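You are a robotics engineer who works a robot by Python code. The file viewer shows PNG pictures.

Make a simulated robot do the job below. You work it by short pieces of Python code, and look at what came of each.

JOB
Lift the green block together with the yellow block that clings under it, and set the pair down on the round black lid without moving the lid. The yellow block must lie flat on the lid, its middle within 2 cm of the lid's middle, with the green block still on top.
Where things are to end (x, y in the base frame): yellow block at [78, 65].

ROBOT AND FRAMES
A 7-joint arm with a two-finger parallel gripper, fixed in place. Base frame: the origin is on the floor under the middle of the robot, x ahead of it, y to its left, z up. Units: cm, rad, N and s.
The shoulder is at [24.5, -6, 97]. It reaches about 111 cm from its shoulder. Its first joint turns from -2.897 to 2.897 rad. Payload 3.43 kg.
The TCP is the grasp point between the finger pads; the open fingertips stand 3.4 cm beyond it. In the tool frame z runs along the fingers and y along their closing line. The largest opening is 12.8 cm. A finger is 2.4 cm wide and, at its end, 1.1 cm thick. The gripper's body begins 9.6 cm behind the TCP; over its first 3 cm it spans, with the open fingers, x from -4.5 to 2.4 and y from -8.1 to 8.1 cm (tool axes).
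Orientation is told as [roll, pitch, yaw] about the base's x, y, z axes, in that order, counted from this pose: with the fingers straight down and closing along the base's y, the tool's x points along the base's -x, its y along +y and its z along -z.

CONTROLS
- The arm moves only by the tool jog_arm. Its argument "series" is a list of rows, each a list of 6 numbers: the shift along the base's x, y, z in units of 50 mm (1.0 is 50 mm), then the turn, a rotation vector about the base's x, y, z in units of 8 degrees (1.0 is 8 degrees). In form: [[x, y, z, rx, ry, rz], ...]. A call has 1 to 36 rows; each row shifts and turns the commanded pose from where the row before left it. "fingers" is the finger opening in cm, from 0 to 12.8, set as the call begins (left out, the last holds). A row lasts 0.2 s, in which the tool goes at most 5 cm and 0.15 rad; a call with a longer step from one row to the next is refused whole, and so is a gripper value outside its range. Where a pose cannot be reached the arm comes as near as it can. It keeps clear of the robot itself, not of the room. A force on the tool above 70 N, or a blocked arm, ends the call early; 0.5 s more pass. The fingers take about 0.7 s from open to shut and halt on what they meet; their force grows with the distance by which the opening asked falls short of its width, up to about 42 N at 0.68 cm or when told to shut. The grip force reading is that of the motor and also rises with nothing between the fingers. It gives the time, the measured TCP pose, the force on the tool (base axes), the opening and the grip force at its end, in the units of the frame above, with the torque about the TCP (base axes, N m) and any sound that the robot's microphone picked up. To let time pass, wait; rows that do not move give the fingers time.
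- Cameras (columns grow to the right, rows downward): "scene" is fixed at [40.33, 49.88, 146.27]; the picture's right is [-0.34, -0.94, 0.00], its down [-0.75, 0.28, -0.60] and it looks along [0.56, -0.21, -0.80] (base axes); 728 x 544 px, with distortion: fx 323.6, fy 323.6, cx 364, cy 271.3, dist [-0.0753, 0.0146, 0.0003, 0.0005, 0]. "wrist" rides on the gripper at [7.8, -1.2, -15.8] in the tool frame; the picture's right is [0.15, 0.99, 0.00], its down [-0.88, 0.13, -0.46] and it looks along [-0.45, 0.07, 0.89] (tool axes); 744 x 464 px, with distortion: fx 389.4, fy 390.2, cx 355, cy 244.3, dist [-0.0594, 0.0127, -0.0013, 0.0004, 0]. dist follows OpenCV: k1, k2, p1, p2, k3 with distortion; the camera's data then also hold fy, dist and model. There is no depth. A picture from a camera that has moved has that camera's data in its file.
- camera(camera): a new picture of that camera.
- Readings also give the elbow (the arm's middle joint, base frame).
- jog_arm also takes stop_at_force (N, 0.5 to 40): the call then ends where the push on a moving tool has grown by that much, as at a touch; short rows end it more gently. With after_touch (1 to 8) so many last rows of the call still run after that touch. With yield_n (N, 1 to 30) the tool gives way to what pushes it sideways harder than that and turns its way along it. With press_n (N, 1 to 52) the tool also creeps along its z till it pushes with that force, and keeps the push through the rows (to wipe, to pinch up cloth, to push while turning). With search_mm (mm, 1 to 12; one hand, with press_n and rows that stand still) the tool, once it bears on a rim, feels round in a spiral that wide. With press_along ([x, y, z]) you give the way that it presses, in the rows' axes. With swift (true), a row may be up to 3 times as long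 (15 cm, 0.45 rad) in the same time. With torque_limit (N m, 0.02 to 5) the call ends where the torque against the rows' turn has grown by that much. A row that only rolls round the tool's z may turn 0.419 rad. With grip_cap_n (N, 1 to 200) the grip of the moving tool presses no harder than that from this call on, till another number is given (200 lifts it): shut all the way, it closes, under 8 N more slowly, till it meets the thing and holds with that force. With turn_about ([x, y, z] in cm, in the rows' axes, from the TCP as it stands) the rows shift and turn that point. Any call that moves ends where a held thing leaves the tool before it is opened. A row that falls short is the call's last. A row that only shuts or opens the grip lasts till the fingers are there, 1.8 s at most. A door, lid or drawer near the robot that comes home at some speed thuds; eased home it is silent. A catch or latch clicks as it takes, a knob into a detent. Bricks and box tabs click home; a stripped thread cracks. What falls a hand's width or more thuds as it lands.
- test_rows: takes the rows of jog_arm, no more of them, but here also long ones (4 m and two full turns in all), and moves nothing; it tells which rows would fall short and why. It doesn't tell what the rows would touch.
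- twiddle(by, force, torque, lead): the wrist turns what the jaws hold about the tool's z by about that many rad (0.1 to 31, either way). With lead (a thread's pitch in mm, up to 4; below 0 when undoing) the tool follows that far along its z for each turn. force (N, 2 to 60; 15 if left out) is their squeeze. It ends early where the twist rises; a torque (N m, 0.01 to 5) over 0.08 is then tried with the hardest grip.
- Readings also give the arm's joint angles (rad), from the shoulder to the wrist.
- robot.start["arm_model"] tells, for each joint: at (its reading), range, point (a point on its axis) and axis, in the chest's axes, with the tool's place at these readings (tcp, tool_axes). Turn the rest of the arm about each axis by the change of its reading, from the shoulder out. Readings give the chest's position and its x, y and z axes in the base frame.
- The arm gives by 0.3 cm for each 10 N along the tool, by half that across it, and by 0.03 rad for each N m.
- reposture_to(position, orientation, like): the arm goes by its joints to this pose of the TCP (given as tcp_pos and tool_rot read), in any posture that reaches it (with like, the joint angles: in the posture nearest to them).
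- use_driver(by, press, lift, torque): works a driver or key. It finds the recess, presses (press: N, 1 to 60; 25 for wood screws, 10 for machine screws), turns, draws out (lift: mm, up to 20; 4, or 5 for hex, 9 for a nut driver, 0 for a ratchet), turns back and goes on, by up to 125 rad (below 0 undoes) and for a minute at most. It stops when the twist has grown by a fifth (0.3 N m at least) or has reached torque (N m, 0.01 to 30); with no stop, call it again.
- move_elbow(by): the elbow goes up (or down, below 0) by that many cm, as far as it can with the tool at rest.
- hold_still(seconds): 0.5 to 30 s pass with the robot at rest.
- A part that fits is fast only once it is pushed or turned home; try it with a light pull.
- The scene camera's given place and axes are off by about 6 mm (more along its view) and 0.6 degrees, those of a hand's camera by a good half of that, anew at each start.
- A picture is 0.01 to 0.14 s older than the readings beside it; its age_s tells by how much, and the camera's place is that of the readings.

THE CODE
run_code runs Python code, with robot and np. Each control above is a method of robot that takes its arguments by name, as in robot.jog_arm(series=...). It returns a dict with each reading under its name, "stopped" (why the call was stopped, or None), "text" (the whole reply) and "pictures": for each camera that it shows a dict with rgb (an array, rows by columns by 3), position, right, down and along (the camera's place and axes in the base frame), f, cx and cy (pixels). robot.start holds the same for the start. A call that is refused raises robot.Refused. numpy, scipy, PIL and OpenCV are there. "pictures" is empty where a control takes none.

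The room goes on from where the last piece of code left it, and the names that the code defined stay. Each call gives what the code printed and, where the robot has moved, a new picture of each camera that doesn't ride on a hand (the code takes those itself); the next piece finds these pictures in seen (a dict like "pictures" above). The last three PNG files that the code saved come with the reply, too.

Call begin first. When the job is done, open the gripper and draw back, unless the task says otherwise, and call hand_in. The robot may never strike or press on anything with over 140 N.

Request:
begin()

```text
The code runs in /workdir/runs/start0.
t: 0.0
tcp_pos: [55.16, 9.48, 98.68]
tool_rot: [0.0, 0.001, 0.0]
ft_force: [-0.1, -0.1, -0.1]
moment: [-0.01, 0.02, 0.01]
opening: 12.8
finger_force: 0.1
joint angles: [-0.475, -0.168, 0.016, 2.302, 0.007, 0.995, 0.485]
elbow: [21.18, -7.6, 142.63]
chest position: [25.92, 0.08, 96.57]
chest axes: [[0.9999, 0.0, -0.0137], [0.0, 1.0, 0.0], [0.0137, 0.0, 0.9999]]
at 0 s; pictures: scene
```

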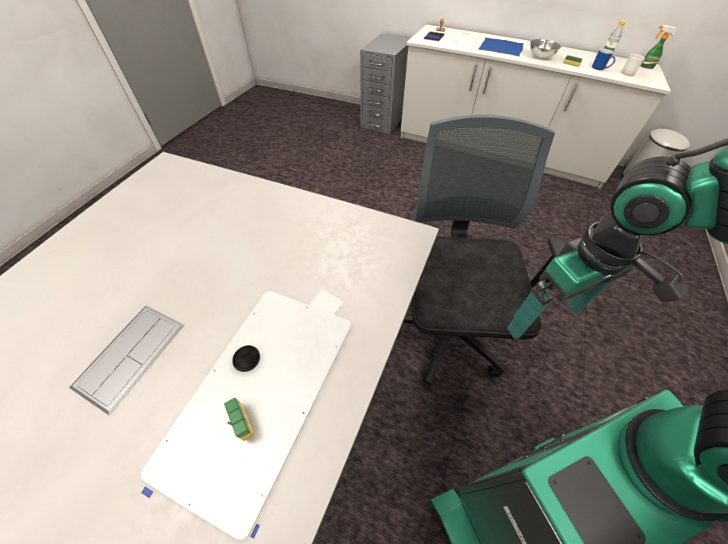

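```python
from PIL import Image
import cv2
print(robot.start.keys())
for k,v in robot.start.items():
    if k!='pictures': print(k,v)
p=robot.start['pictures']['scene']
print({k:v for k,v in p.items() if k!='rgb'})
im=Image.fromarray(p['rgb'])
im.crop((190,320,310,460)).resize((840,980),Image.BICUBIC).save('a.png')
r=robot.camera(camera='wrist')
w=r['pictures']['wrist']
print({k:v for k,v in w.items() if k!='rgb'})
Image.fromarray(w['rgb']).save('w.png')
```

```text
dict_keys(['stopped', 'text', 't', 'tcp_pos', 'tool_rot', 'ft_force', 'moment', 'opening', 'finger_force', 'joint angles', 'elbow', 'chest position', 'chest axes', 'pictures', 'arm_model'])
stopped None
text t: 0.0
tcp_pos: [55.16, 9.48, 98.68]
tool_rot: [0.0, 0.001, 0.0]
ft_force: [-0.1, -0.1, -0.1]
moment: [-0.01, 0.02, 0.01]
opening: 12.8
finger_force: 0.1
joint angles: [-0.475, -0.168, 0.016, 2.302, 0.007, 0.995, 0.485]
elbow: [21.18, -7.6, 142.63]
chest position: [25.92, 0.08, 96.57]
chest axes: [[0.9999, 0.0, -0.0137], [0.0, 1.0, 0.0], [0.0137, 0.0, 0.9999]]
t 0.0
tcp_pos [55.16, 9.48, 98.68]
tool_rot [0.0, 0.001, 0.0]
ft_force [-0.1, -0.1, -0.1]
moment [-0.01, 0.02, 0.01]
opening 12.8
finger_force 0.1
joint angles [-0.475, -0.168, 0.016, 2.302, 0.007, 0.995, 0.485]
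elbow [21.18, -7.6, 142.63]
chest position [25.92, 0.08, 96.57]
chest axes [[0.9999, 0.0, -0.0137], [0.0, 1.0, 0.0], [0.0137, 0.0, 0.9999]]
arm_model {'at': [-0.47473, -0.16808, 0.01606, 2.30279, 0.00681, 0.99519, 0.4852], 'range': [[-2.86234, 2.86234], [-1.46608, 2.05949], [-2.56563, 2.56563], [0.03491, 2.56563], [-1.46608, 1.46608], [-2.00713, 2.00713], [-3.00197, 3.00197]], 'point': [[-1.12, -6.0, -14.65], [-1.33, -6.0, 0.35], [-3.55, -7.05, 13.8], [-5.13, -7.56, 45.93], [20.72, 6.11, 32.78], [27.24, 9.48, 28.26], [27.43, 9.48, 21.26]], 'axis': [[0.0137, 0.0, -0.9999], [-0.4571, 0.8894, -0.0063], [-0.1622, -0.0765, 0.9838], [-0.4711, 0.882, -0.0091], [-0.4589, -0.2539, -0.8515], [-0.4659, 0.8847, -0.0127], [0.0268, -0.0002, -0.9996]], 'slides': [False, False, False, False, False, False, False], 'tcp': [27.92, 9.48, 3.17], 'tool_axes': [[-0.9996, 0.0004, -0.0268], [0.0004, 1.0, -0.0002], [0.0268, -0.0002, -0.9996]]}
{'position': array([ 40.33,  49.88, 146.27]), 'right': array([-0.3446, -0.9388,  0.    ]), 'down': array([-0.7517,  0.2759, -0.599 ]), 'along': array([ 0.5623, -0.2064, -0.8008]), 'f': 323.6, 'cx': 364.0, 'cy': 271.3, 'fy': 323.6, 'dist': array([-0.0753,  0.0146,  0.0003,  0.0005,  0.    ]), 'model': 'radial', 'age_s': 0.124}
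{'position': array([ 47.36,   8.34, 114.48]), 'right': array([-1.453e-01,  9.894e-01, -3.000e-04]), 'down': array([0.8804, 0.1295, 0.4562]), 'along': array([ 0.4514,  0.066 , -0.8899]), 'f': 389.4, 'cx': 355.0, 'cy': 244.3, 'fy': 390.2, 'dist': array([-0.0594,  0.0127, -0.0013,  0.0004,  0.    ]), 'model': 'radial', 'age_s': 0.106}
at 0 s; pictures: a.png, w.png
```

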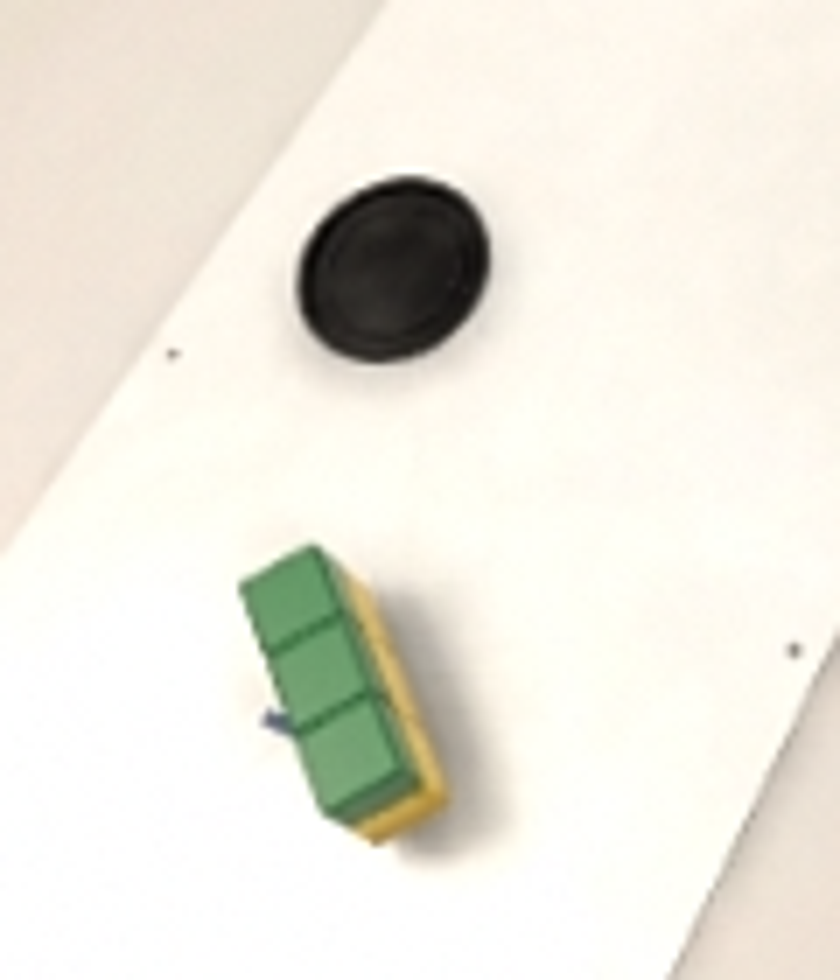

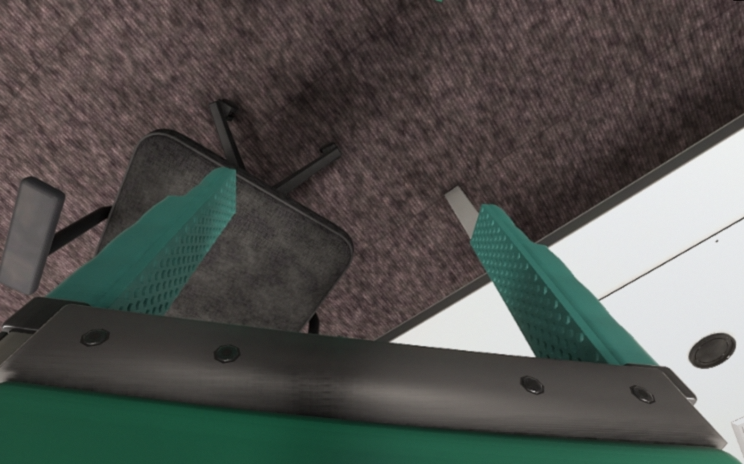

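```python
def K(p): return np.array([[p['f'],0,p['cx']],[0,p.get('fy',p['f']),p['cy']],[0,0,1]])
def Rm(p): return np.array([p['right'],p['down'],p['along']])
def ray(p,u,v):
    x=cv2.undistortPoints(np.array([[[u,v]]],float),K(p),np.array(p['dist']))[0,0]
    d=Rm(p).T@np.array([x[0],x[1],1]); return np.array(p['position']),d/np.linalg.norm(d)
def atz(p,u,v,z):
    o,d=ray(p,u,v); return o+d*(z-o[2])/d[2]
def proj(p,X):
    X=np.atleast_2d(X).astype(float)
    c=(X-p['position'])@Rm(p).T
    return cv2.projectPoints(c,np.zeros(3),np.zeros(3),K(p),np.array(p['dist']))[0][:,0]
def tri(obs):
    A=np.zeros((3,3));b=np.zeros(3)
    for p,u,v in obs:
        o,d=ray(p,u,v);M=np.eye(3)-np.outer(d,d);A+=M;b+=M@o
    X=np.linalg.solve(A,b)
    return X,[np.round(proj(p,X)[0]-[u,v],1) for p,u,v in obs]
S0=robot.start['pictures']['scene'];W0=w
for z in (70,72,74,76,78,80):
    print(z,atz(S0,246.3,358.5,z),atz(S0,237,417,z+5))
print(tri([(S0,246.3,358.5),(W0,712,349)]))
```

```text
70 [78.59113188 66.95900143 70.        ] [63.72209619 69.70371337 75.        ]
72 [77.58782437 66.51114509 72.        ] [63.06566021 69.14741441 77.        ]
74 [76.58451686 66.06328876 74.        ] [62.40922422 68.59111546 79.        ]
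76 [75.58120935 65.61543242 76.        ] [61.75278824 68.0348165  81.        ]
78 [74.57790184 65.16757608 78.        ] [61.09635226 67.47851754 83.        ]
80 [73.57459433 64.71971974 80.        ] [60.43991628 66.92221858 85.        ]
(array([77.8236984 , 66.37294334, 72.44900697]), [array([-0.1, -1.8]), array([ 1. , -2.7])])
at 0 s; pictures: none, as the robot has not moved
```

```python
from scipy.spatial.transform import Rotation as Rot
state={'r':robot.start}
def cur(): return np.array(state['r']['tcp_pos']),np.array(state['r']['tool_rot'])
def rows_to(pos,rpy=None,step=3.0,rstep=0.1,frm=None):
    p0,r0=cur() if frm is None else frm
    d=np.array(pos,float)-p0
    rv=np.zeros(3) if rpy is None else (Rot.from_euler('xyz',rpy)*Rot.from_euler('xyz',r0).inv()).as_rotvec()
    n=int(max(1,np.ceil(np.linalg.norm(d)/step),np.ceil(np.linalg.norm(rv)/rstep)))
    return [list(d/n/5)+list(rv/n/np.radians(8))]*n
def show(r):
    print({k:r.get(k) for k in ('stopped','t','tcp_pos','tool_rot','ft_force','moment','opening','finger_force','elbow')})
def go(pos,rpy=None,step=3.0,rstep=0.1,**kw):
    rows=rows_to(pos,rpy,step,rstep)
    r=robot.jog_arm(series=rows,**kw); state['r']=r; show(r); return r
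def wr(name='w.png',s=1):
    r=robot.camera(camera='wrist'); w=r['pictures']['wrist']
    im=Image.fromarray(w['rgb'])
    if s!=1: im=im.resize((im.width*s,im.height*s),Image.BICUBIC)
    im.save(name); return w
print(robot.test_rows(series=rows_to([62,64,96],[0,0,0]))['text'])
r=go([62,64,96],[0,0,0])
print(r['text'])
W1=wr(s=2)
```

```text
every row is in reach
{'stopped': None, 't': 4.3, 'tcp_pos': [62.01, 64.18, 96.07], 'tool_rot': [-0.005, 0.001, 0.0], 'ft_force': [-0.4, 0.9, 0.2], 'moment': [0.01, 0.0, 0.01], 'opening': 12.8, 'finger_force': 0.1, 'elbow': [40.94, 28.62, 121.57]}
t: 4.3
tcp_pos: [62.01, 64.18, 96.07]
tool_rot: [-0.005, 0.001, 0.0]
ft_force: [-0.4, 0.9, 0.2]
moment: [0.01, 0.0, 0.01]
opening: 12.8
finger_force: 0.1
joint angles: [-1.122, 0.909, 0.024, 0.756, 0.307, 1.47, 0.831]
elbow: [40.94, 28.62, 121.57]
joints allow a turn about the tool's z of: [2.793, -4.887]
chest position: [25.88, 0.09, 96.57]
chest axes: [[0.9999, 0.0, -0.0137], [0.0, 1.0, -0.0001], [0.0137, 0.0001, 0.9999]]
at 4 s; pictures: scene, w.png
```

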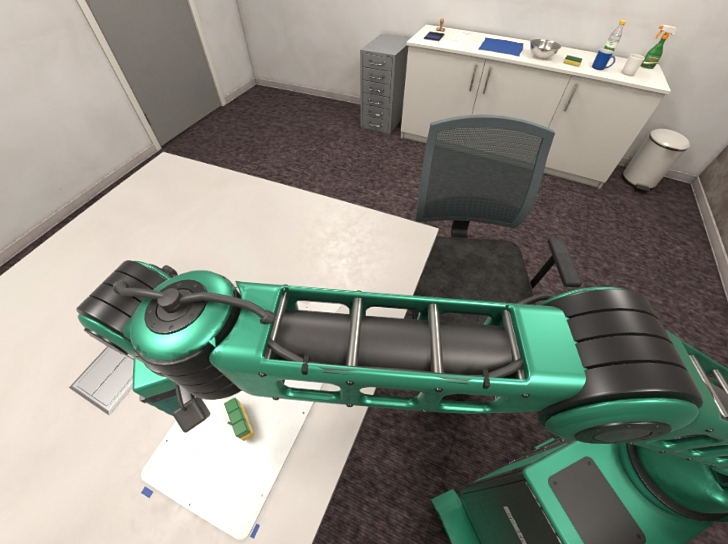

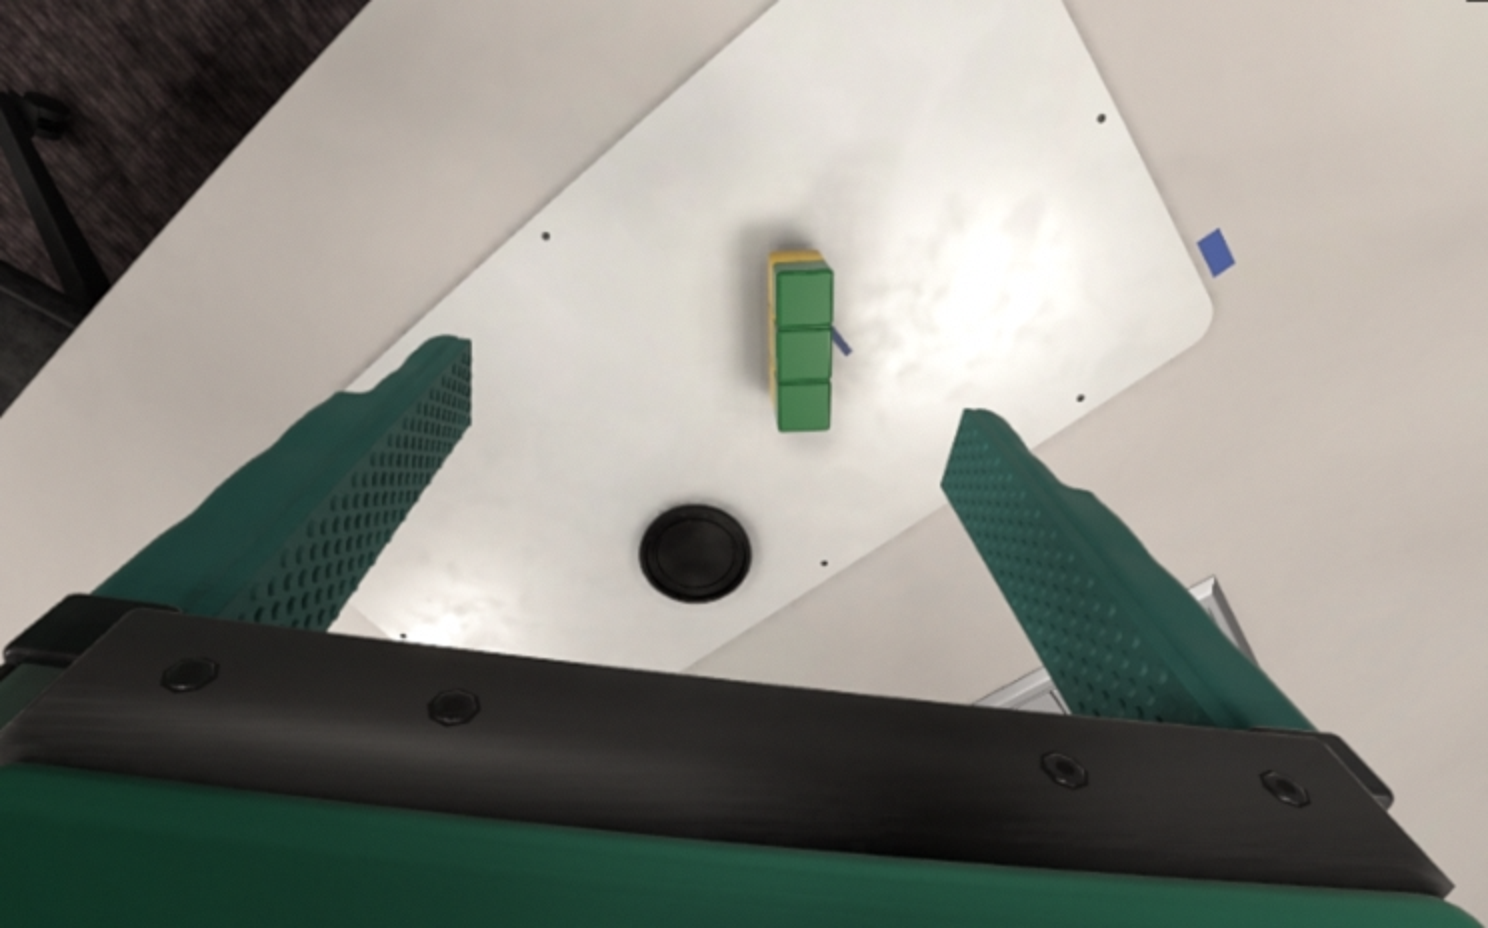

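```python
r=go([62,58,88],[0,0,0])
W2=wr('w2.png',s=2)
r=go([62,76,88],[0,0,0])
W3=wr('w3.png',s=2)
```

```text
{'stopped': None, 't': 6.2, 'tcp_pos': [62.02, 57.96, 87.88], 'tool_rot': [0.0, 0.002, 0.0], 'ft_force': [1.0, -0.3, 0.4], 'moment': [0.01, -0.01, 0.01], 'opening': 12.8, 'finger_force': 0.0, 'elbow': [42.84, 23.72, 126.66]}
{'stopped': None, 't': 8.1, 'tcp_pos': [61.76, 70.47, 88.06], 'tool_rot': [-0.007, 0.0, 0.001], 'ft_force': [-0.5, 1.0, 0.0], 'moment': [-0.01, 0.0, -0.01], 'opening': 12.8, 'finger_force': 0.1, 'elbow': [42.93, 34.51, 107.8]}
at 8 s; pictures: scene, w2.png, w3.png
```

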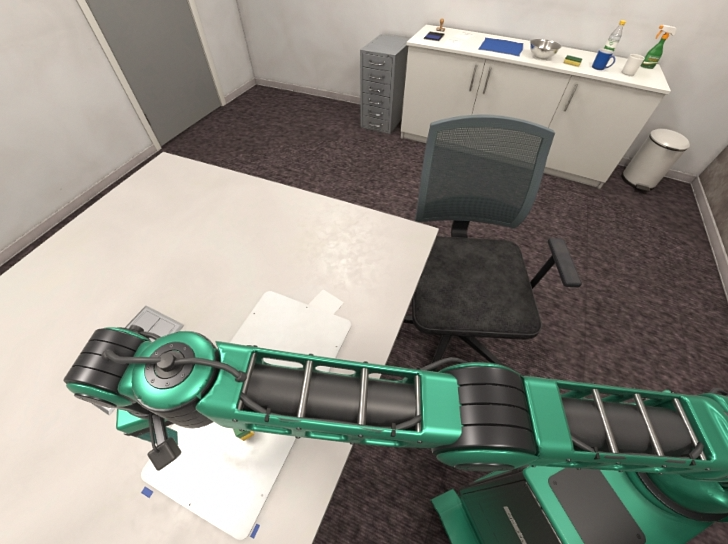

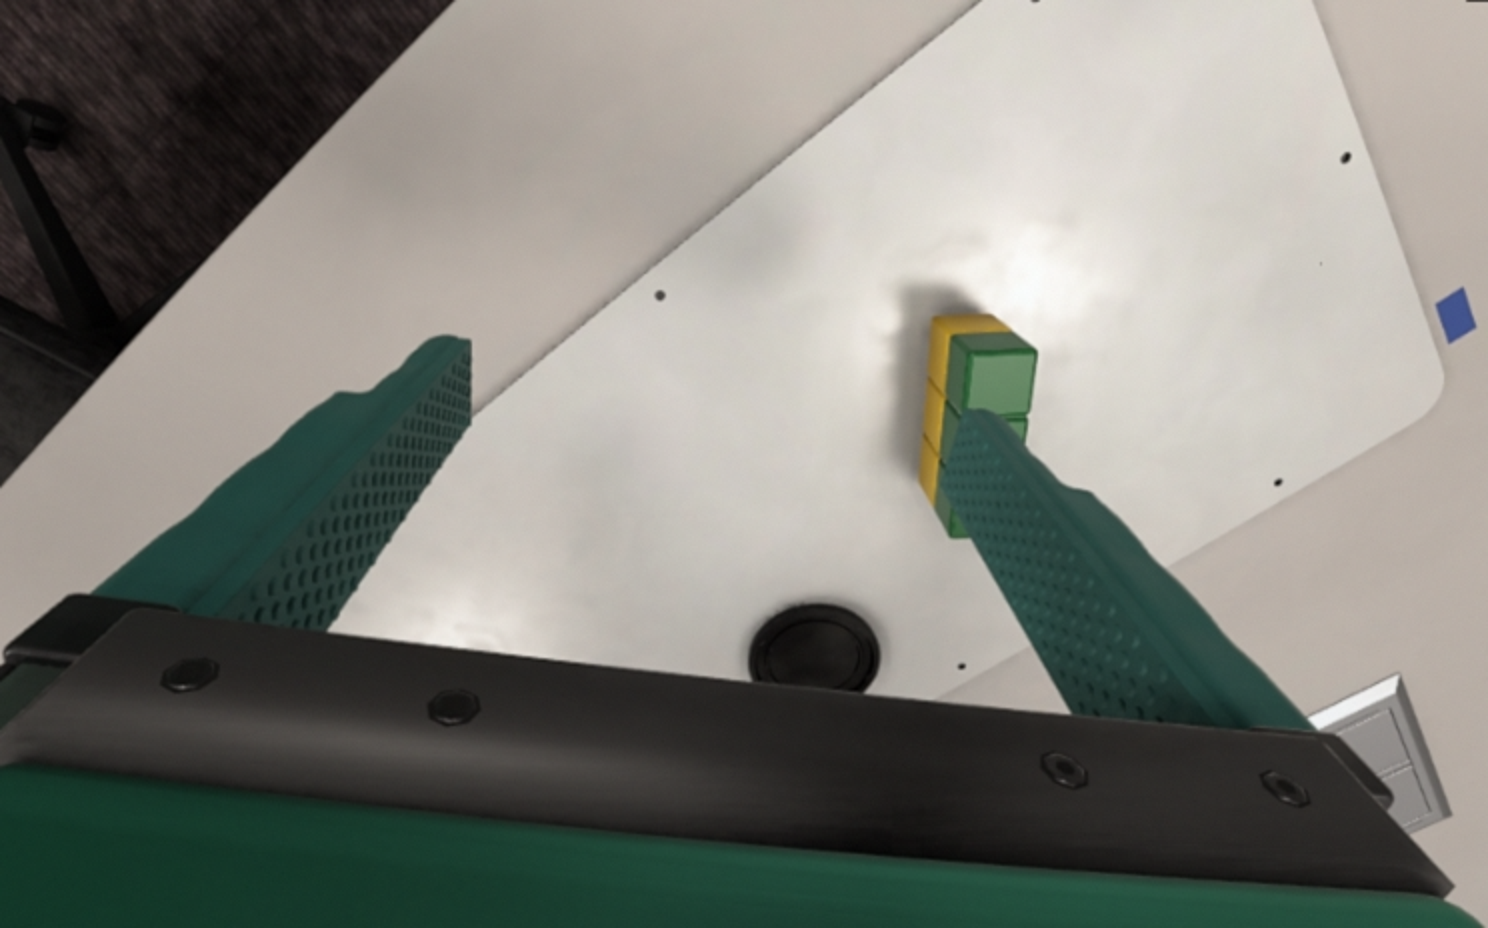

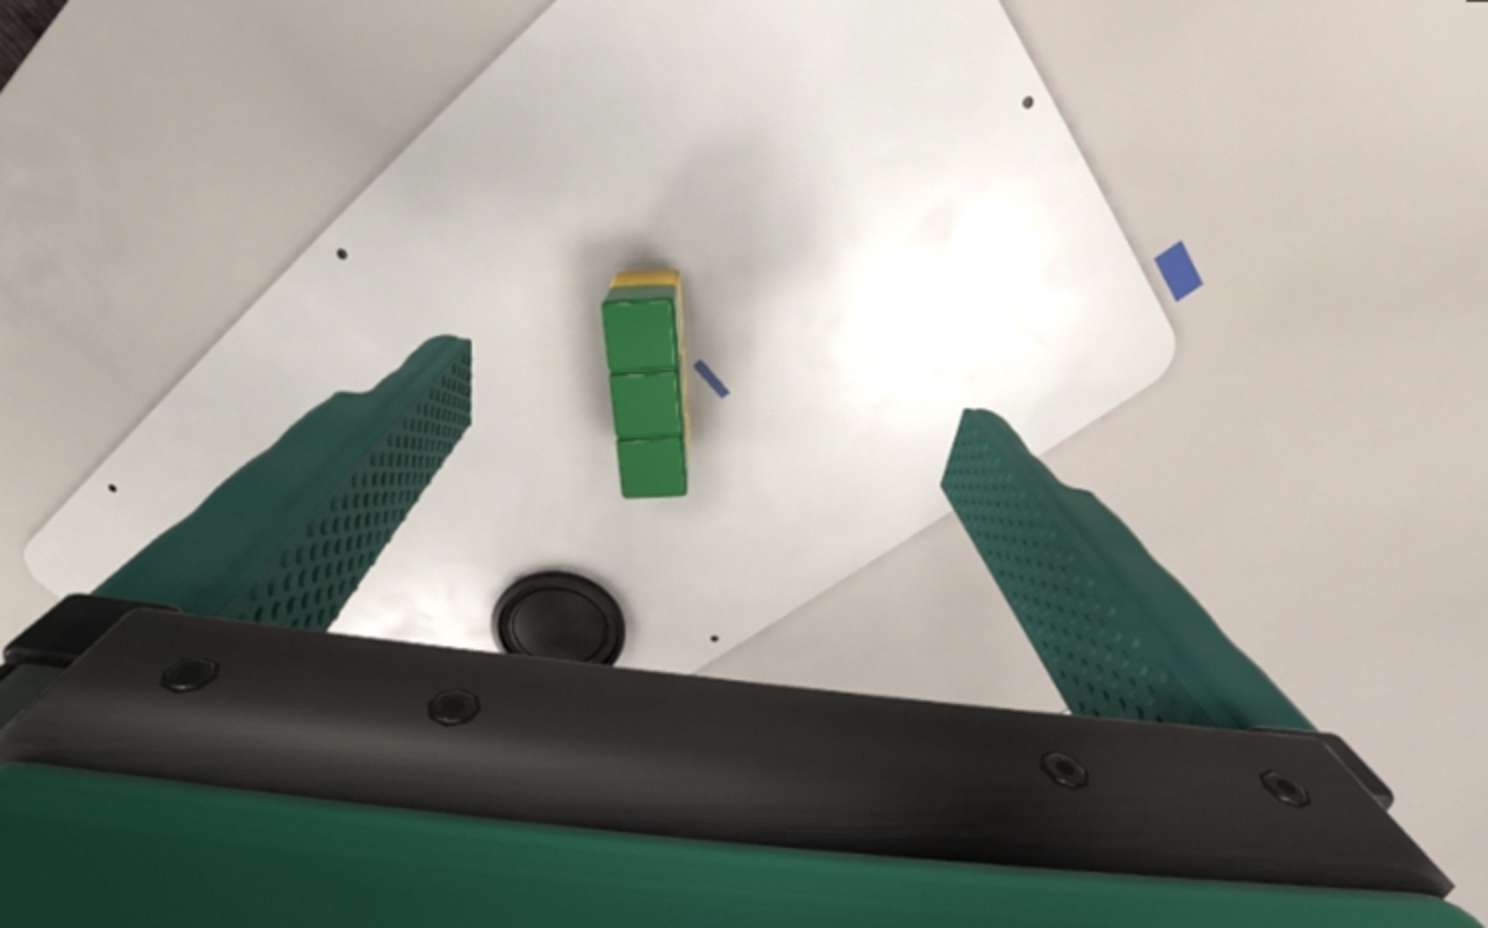

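```python
print(r['text'])
def T(*obs,s=2):
    X,e=tri([(p,(u+.5)/s-.5,(v+.5)/s-.5) for p,u,v in obs]); print(np.round(X,2),e); return X
print('dots')
T((W1,545.5,236),(W2,660,295.5),(W3,341.5,254))
T((W1,1101,118.5),(W2,1345.5,157.5),(W3,1027.5,102))
T((W1,824,563),(W2,961.5,666),(W3,714,638))
T((W1,1080.5,398),(W2,1278,482))
print('green top')
a=T((W1,776,270),(W2,966,351),(W3,602,301))
b=T((W1,833,268),(W2,1037,348),(W3,675,298))
c=T((W1,830,429),(W3,687,495))
d=T((W1,779,431),(W3,622,498))
print('yellow bottom')
T((W1,770,252),(W2,932,317),(W3,615,272))
T((W1,819,251),(W2,992,314),(W3,679,269))
print('lid')
T((W1,695.5,553),(W2,814.5,654),(W3,559,624))
def crop(p,box,s,name):
    Image.fromarray(p['rgb']).crop(box).resize(((box[2]-box[0])*s,(box[3]-box[1])*s),Image.BICUBIC).save(name)
crop(W2,(430,140,550,290),7,'c2.png');crop(W3,(270,120,390,270),7,'c3.png');crop(W1,(300,230,400,320),9,'c1.png')
```

```text
t: 8.1
tcp_pos: [61.76, 70.47, 88.06]
tool_rot: [-0.007, 0.0, 0.001]
ft_force: [-0.5, 1.0, 0.0]
moment: [-0.01, 0.0, -0.01]
opening: 12.8
finger_force: 0.1
joint angles: [-1.143, 1.244, -0.017, 0.271, 0.063, 1.627, 1.073]
elbow: [42.93, 34.51, 107.8]
out of reach, approached as far as the arm can: row 6 (row 6: the arm is stretched; short by 2.7 cm and 0.0 rad)
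joints allow a turn about the tool's z of: [1.92, -4.189]
chest position: [25.89, 0.09, 96.56]
chest axes: [[0.9999, 0.0, -0.0137], [0.0, 1.0, -0.0001], [0.0137, 0.0001, 0.9999]]
dots
[61.53 55.8  73.19] [array([-1.1,  0.8]), array([ 1.1, -0.8]), array([ 0.3, -0.2])]
[52.43 80.76 72.94] [array([-0.3,  0.5]), array([ 0.3, -0.6]), array([0.1, 0.1])]
[77.74 73.   73.19] [array([-0.6,  1. ]), array([ 0.8, -1. ]), array([-0.1, -0.2])]
[65.67 84.5  73.03] [array([-0.4,  0.8]), array([ 0.6, -0.9])]
green top
[60.74 66.64 77.79] [array([-0.9,  1.6]), array([ 1. , -1.4]), array([ 0.2, -0.6])]
[60.27 69.07 77.78] [array([-0.7,  1.5]), array([ 0.8, -1.2]), array([ 0.1, -0.7])]
[67.21 70.41 78.61] [array([0.3, 0.4]), array([-0.3, -0.6])]
[67.56 68.06 78.84] [array([0.2, 0.5]), array([-0.3, -0.6])]
yellow bottom
[60.71 66.6  73.35] [array([-1.4,  1. ]), array([ 1.2, -1.2]), array([0.7, 0.1])]
[60.31 69.03 73.06] [array([-0.8,  0.6]), array([ 0.7, -0.9]), array([0.4, 0.3])]
lid
[77.96 65.41 73.35] [array([-0.7,  0.2]), array([ 0.7, -0.4]), array([0.3, 0.1])]
at 8 s; pictures: c2.png, c3.png, c1.png
```

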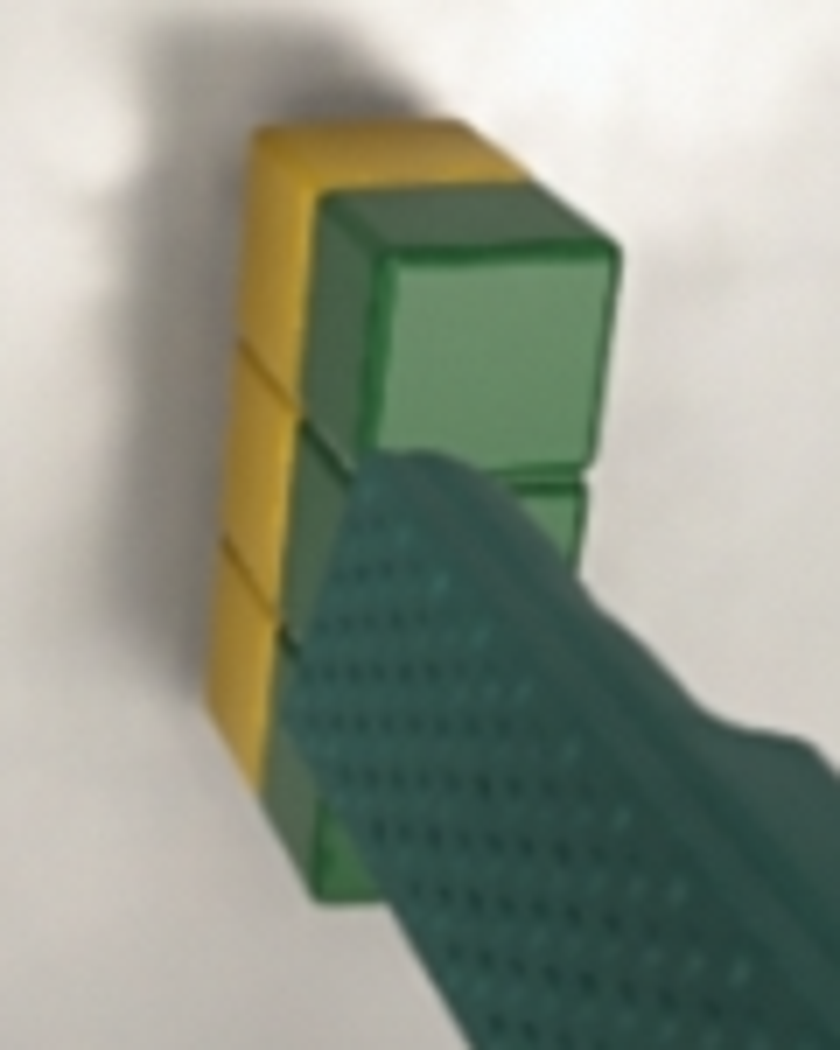

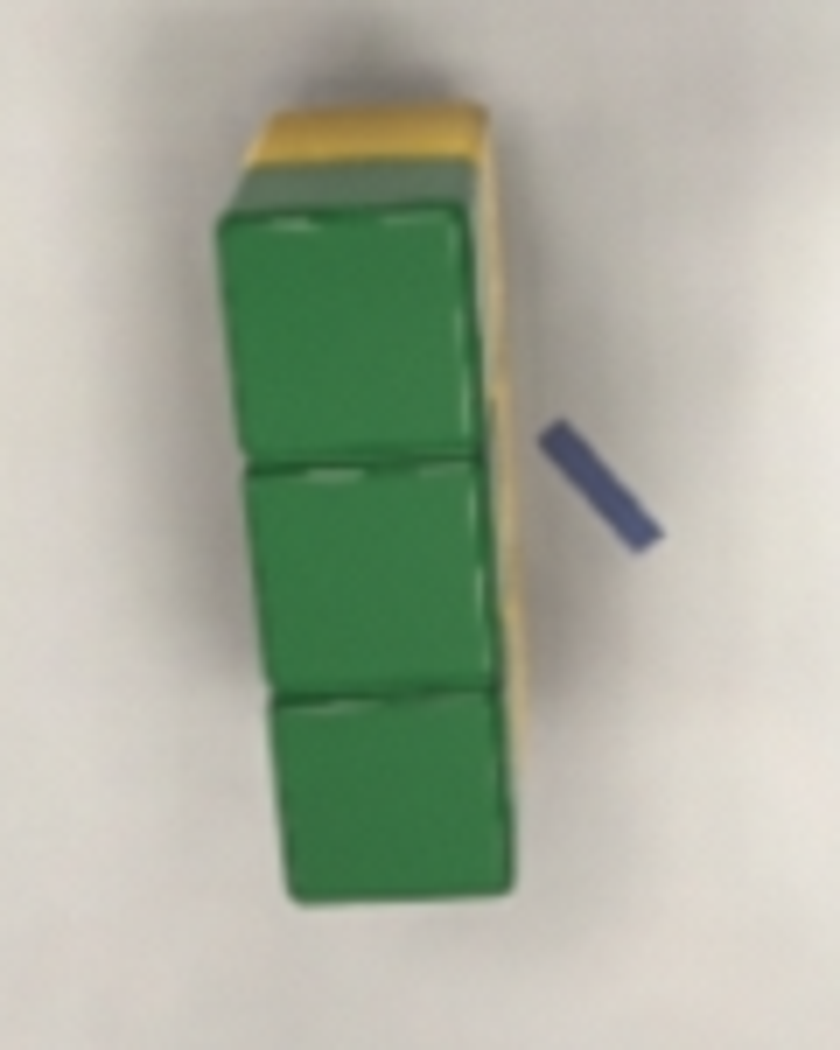

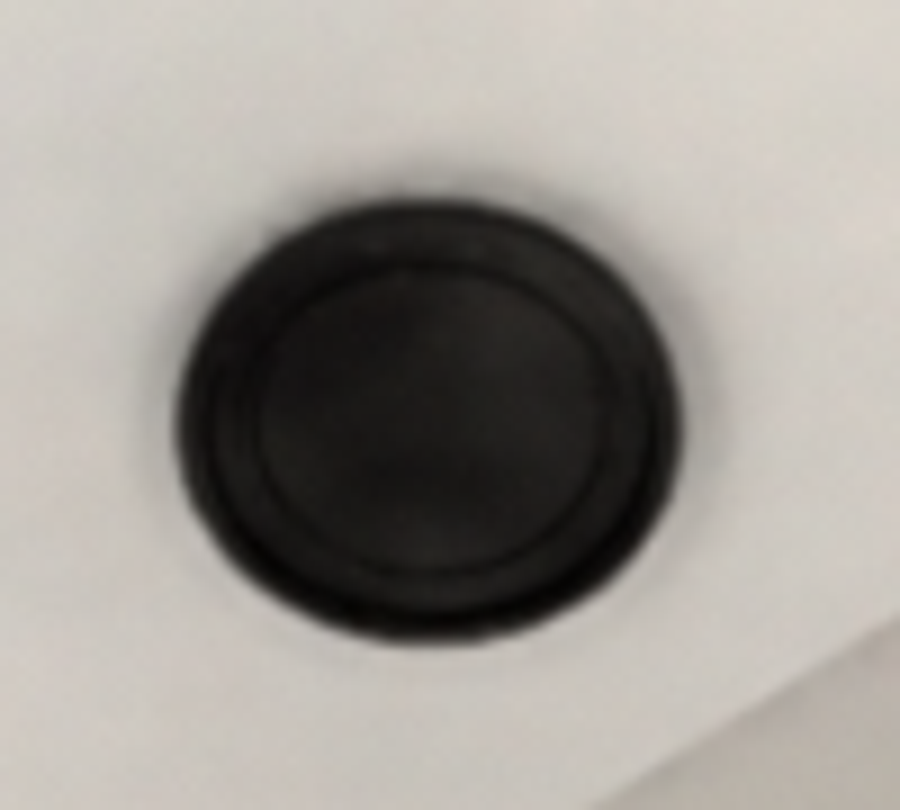

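```python
for pit in (-0.2,-0.3,-0.4):
    for tgt in ([77.2,65,80],[76,64.7,88]):
        print(pit,tgt,robot.test_rows(series=rows_to(tgt,[0,pit,0.19]))['text'])
r=go([62,64,88],[0,-0.35,0.19],step=2)
W4=wr('w4.png',s=2)
r=go([73,64,84],[0,-0.35,0.19],step=2)
print(r['text'])
W5=wr('w5.png',s=2)
```

```text
-0.2 [77.2, 65, 80] every row is in reach
-0.2 [76, 64.7, 88] every row is in reach
-0.3 [77.2, 65, 80] every row is in reach
-0.3 [76, 64.7, 88] every row is in reach
-0.4 [77.2, 65, 80] every row is in reach
-0.4 [76, 64.7, 88] every row is in reach
{'stopped': None, 't': 9.5, 'tcp_pos': [61.98, 63.96, 87.88], 'tool_rot': [0.019, -0.353, 0.185], 'ft_force': [0.4, 0.3, -0.1], 'moment': [-0.01, 0.01, 0.01], 'opening': 12.8, 'finger_force': 0.2, 'elbow': [34.5, 27.94, 125.62]}
{'stopped': None, 't': 11.2, 'tcp_pos': [73.05, 64.12, 83.99], 'tool_rot': [-0.002, -0.347, 0.189], 'ft_force': [0.4, -0.1, -0.4], 'moment': [-0.02, 0.0, 0.0], 'opening': 12.8, 'finger_force': 0.2, 'elbow': [41.16, 30.33, 118.87]}
t: 11.2
tcp_pos: [73.05, 64.12, 83.99]
tool_rot: [-0.002, -0.347, 0.189]
ft_force: [0.4, -0.1, -0.4]
moment: [-0.02, 0.0, 0.0]
opening: 12.8
finger_force: 0.2
joint angles: [-1.154, 0.974, -0.152, 0.984, 0.269, 0.944, 0.654]
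elbow: [41.16, 30.33, 118.87]
joints allow a turn about the tool's z of: [3.316, -5.061]
chest position: [25.88, 0.09, 96.57]
chest axes: [[0.9999, 0.0, -0.0137], [0.0, 1.0, -0.0001], [0.0137, 0.0001, 0.9999]]
at 11 s; pictures: scene, w4.png, w5.png
```

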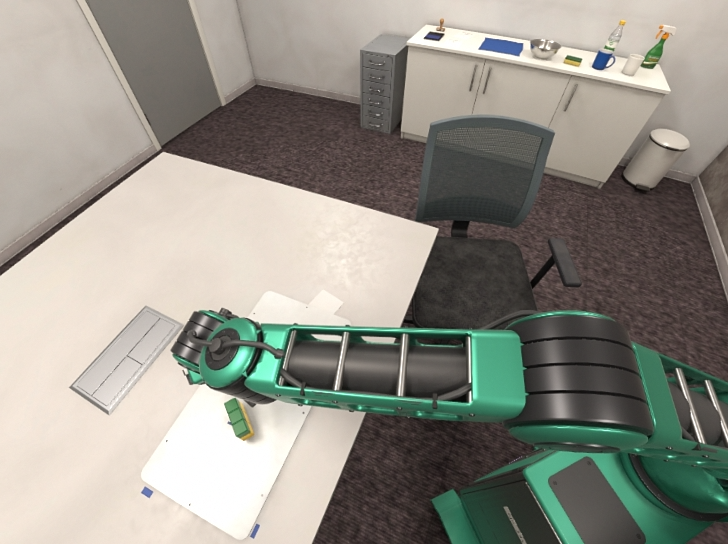

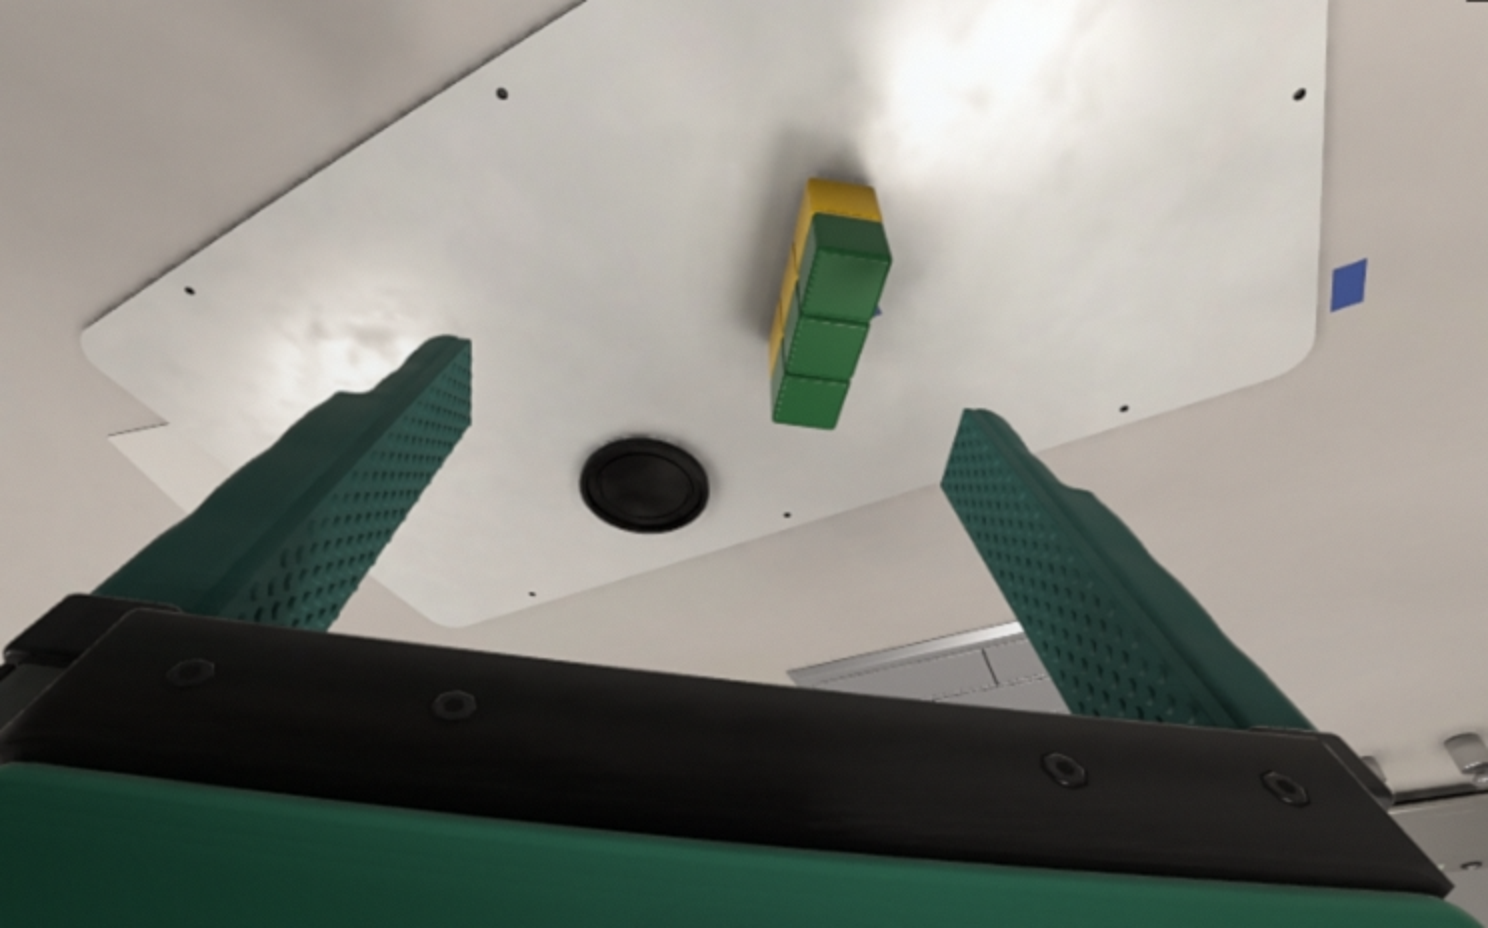

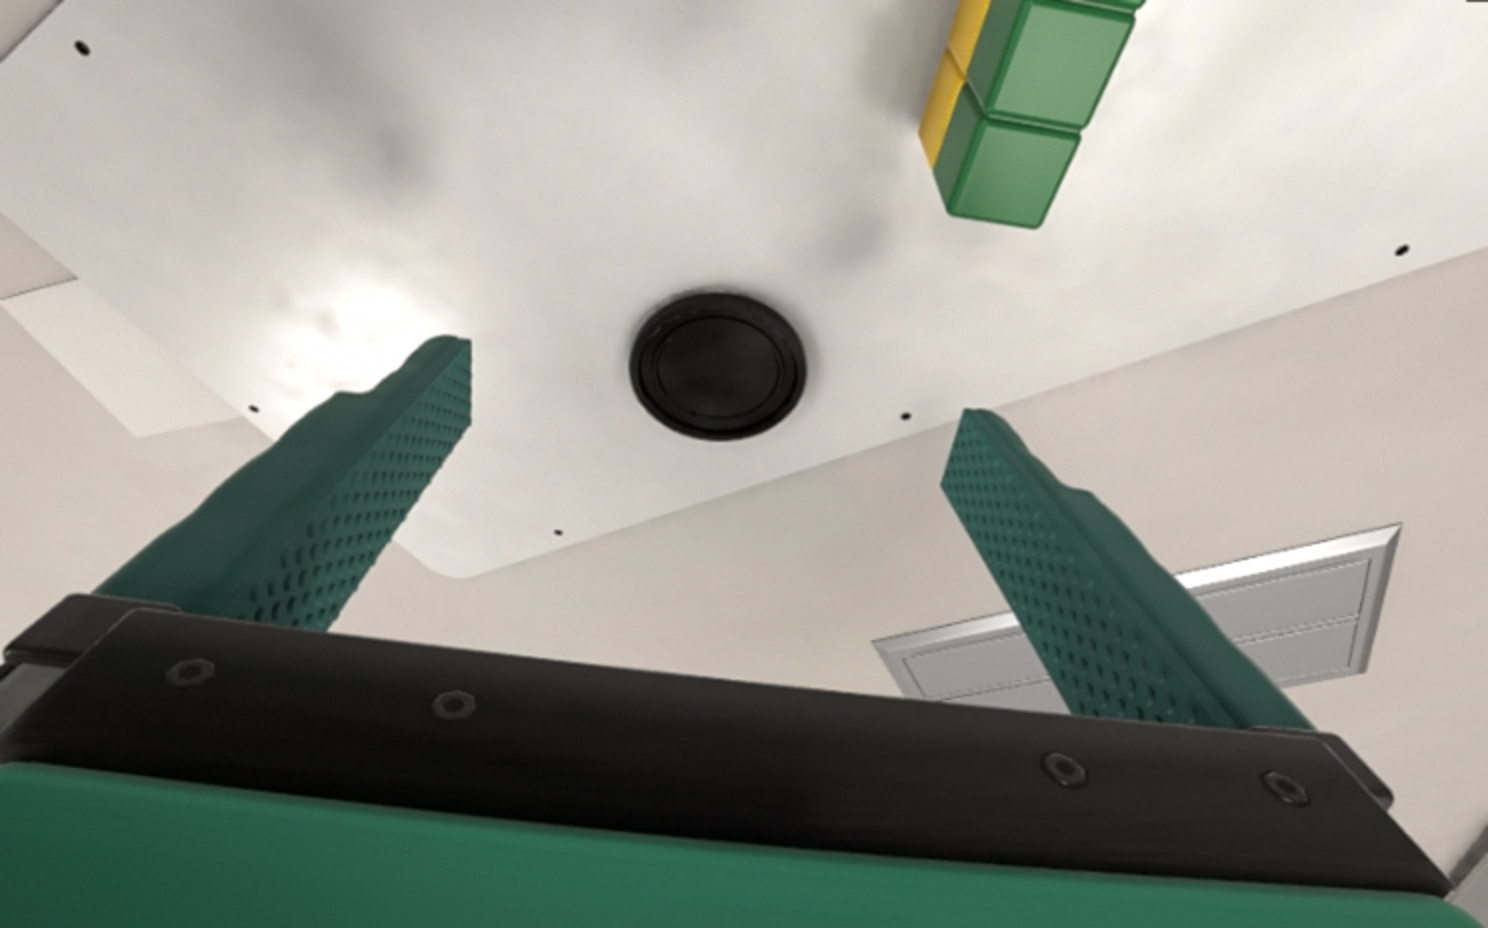

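```python
def cropg(p,box,s,name,g=0.45):
    a=(255*np.clip(p['rgb']/255.*2.5,0,1)**g).astype(np.uint8)
    Image.fromarray(a).crop(box).resize(((box[2]-box[0])*s,(box[3]-box[1])*s),Image.BICUBIC).save(name)
cropg(W5,(305,135,415,230),9,'c1.png',0.8)
cropg(W4,(280,210,365,275),11,'c2.png',0.8)
# refine dots
def dot(p,U,V):
    u,v=(U+.5)/2-.5,(V+.5)/2-.5
    g=p['rgb'].astype(float).mean(2); x0,y0=int(round(u)),int(round(v))
    pa=g[y0-5:y0+6,x0-5:x0+6]; wgt=np.clip(np.median(pa)-pa-12,0,None)
    yy,xx=np.mgrid[y0-5:y0+6,x0-5:x0+6]
    return p,(xx*wgt).sum()/wgt.sum(),(yy*wgt).sum()/wgt.sum()
D=[[(W1,545.5,236),(W2,660,295.5),(W3,341.5,254),(W4,502,93.5),(W5,82,48)],
[(W1,1101,118.5),(W2,1345.5,157.5),(W3,1027.5,102),(W4,1299.5,94)],
[(W1,824,563),(W2,961.5,666),(W3,714,638),(W4,787,515),(W5,905.5,416)],
[(W1,1080.5,398),(W2,1278,482),(W4,1124,408.5),(W5,1401.5,250)],
[(W3,112,488),(W4,189.5,291)],
[(W1,403,636),(W5,253.5,408.5)],
[(W4,532,594),(W5,558,532)]]
DD=[[dot(*o) for o in d] for d in D]
for d in DD: 
    X,e=tri(d); print(np.round(X,2),e)
for w in (W1,W2,W3,W4,W5): print(w['position'],w['right'],w['along'],w['age_s'])
```

```text
[58.62 58.58 88.88] [array([-3.7,  0.9]), array([57.2, 28.2]), array([-101.8,    9. ]), array([-11.3, 106.8]), array([ 196.6, -762.1])]
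[52.5  80.49 73.54] [array([-0.4,  1.2]), array([2.5, 0.3]), array([-0.8,  0.5]), array([ 0.1, -2.8])]
[77.4  72.86 73.73] [array([-0.5,  0.9]), array([ 2.1, -0.3]), array([-1. ,  0.2]), array([ 0.1, -1.8]), array([-0.6,  1. ])]
[65.49 84.03 73.72] [array([-1.1,  1. ]), array([1.8, 0.1]), array([-0.4, -1.8]), array([0.7, 0.9])]
[73.26 44.82 73.98] [array([-0.6,  0.4]), array([ 0.5, -0.4])]
[88.49 47.57 71.87] [array([-0.3, -0.3]), array([0.6, 0.4])]
[86.39 61.57 75.96] [array([0.2, 0. ]), array([-0.3, -0.1])]
[ 54.31  63.02 111.87] [-0.1454  0.9894 -0.0032] [ 0.4485  0.0631 -0.8916] 0.122
[ 54.24  56.67 103.88] [-1.450e-01  9.894e-01 -5.000e-04] [ 0.4508  0.0657 -0.8902] 0.113
[ 54.01  69.48 104.1 ] [-0.1464  0.9893 -0.005 ] [ 0.4499  0.0621 -0.8909] 0.11
[ 49.87  60.28 100.23] [-0.3221  0.9461 -0.0337] [ 0.7015  0.2145 -0.6796] 0.129
[60.76 60.63 96.2 ] [-0.3213  0.9456 -0.051 ] [ 0.7024  0.2019 -0.6826] 0.135
at 11 s; pictures: c1.png, c2.png
```

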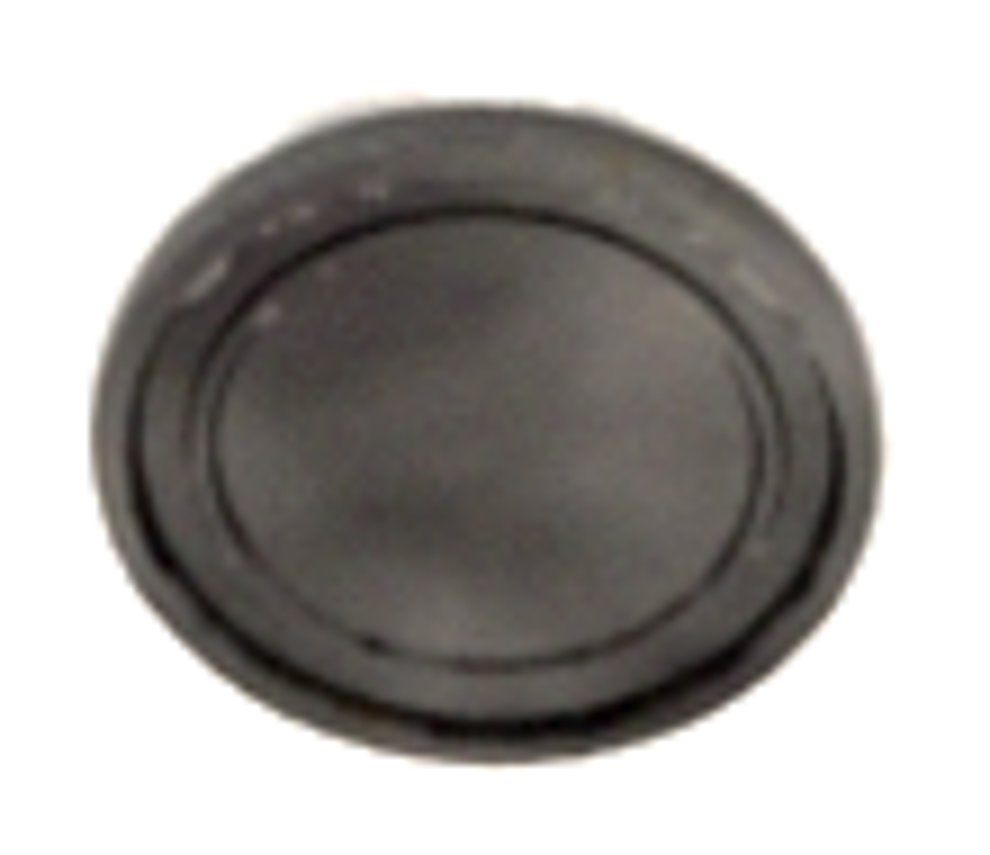

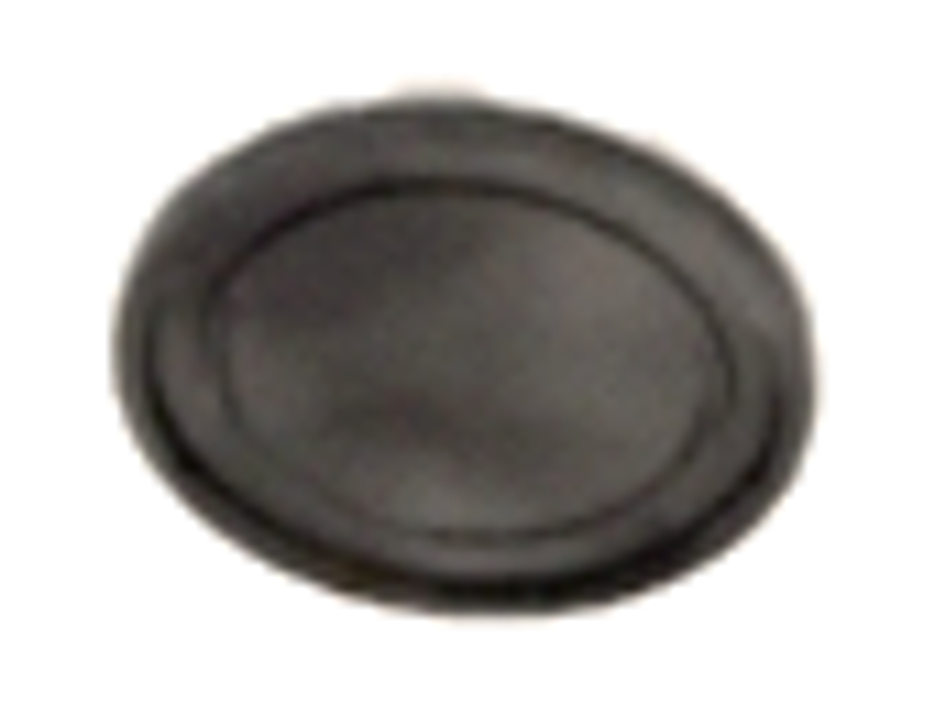

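```python
Z=[0,0,0,0,0,0]
def go(pos,rpy=None,step=3.0,rstep=0.1,still=4,**kw):
    rows=rows_to(pos,rpy,step,rstep)+[Z]*still
    r=robot.jog_arm(series=rows,**kw); state['r']=r; show(r); return r
r=go([73,64,84],[0,-0.35,0.19],step=2)
W6=wr('w6.png',s=2)
r=go([66,66,88],[0,-0.25,-0.35],step=2,rstep=0.08)
W7=wr('w7.png',s=2)
r=go([61.5,68,86],[0,-0.25,0.19],step=2,rstep=0.08,fingers=6)
W8=wr('w8.png',s=2)
```

```text
{'stopped': None, 't': 12.3, 'tcp_pos': [73.02, 64.1, 83.98], 'tool_rot': [0.0, -0.35, 0.19], 'ft_force': [0.3, 0.1, -0.8], 'moment': [0.01, -0.02, -0.02], 'opening': 12.8, 'finger_force': 0.1, 'elbow': [41.26, 30.36, 119.17]}
{'stopped': None, 't': 14.6, 'tcp_pos': [65.94, 65.96, 88.09], 'tool_rot': [-0.005, -0.248, -0.342], 'ft_force': [0.1, 0.7, -0.5], 'moment': [0.0, 0.0, 0.04], 'opening': 12.8, 'finger_force': 0.0, 'elbow': [38.87, 33.41, 114.86]}
{'stopped': None, 't': 16.9, 'tcp_pos': [61.46, 67.89, 86.0], 'tool_rot': [0.007, -0.254, 0.188], 'ft_force': [0.7, -0.5, -0.1], 'moment': [0.01, 0.0, -0.02], 'opening': 6.03, 'finger_force': 0.0, 'elbow': [37.11, 31.36, 120.37]}
at 17 s; pictures: scene, w6.png, w7.png, w8.png
```

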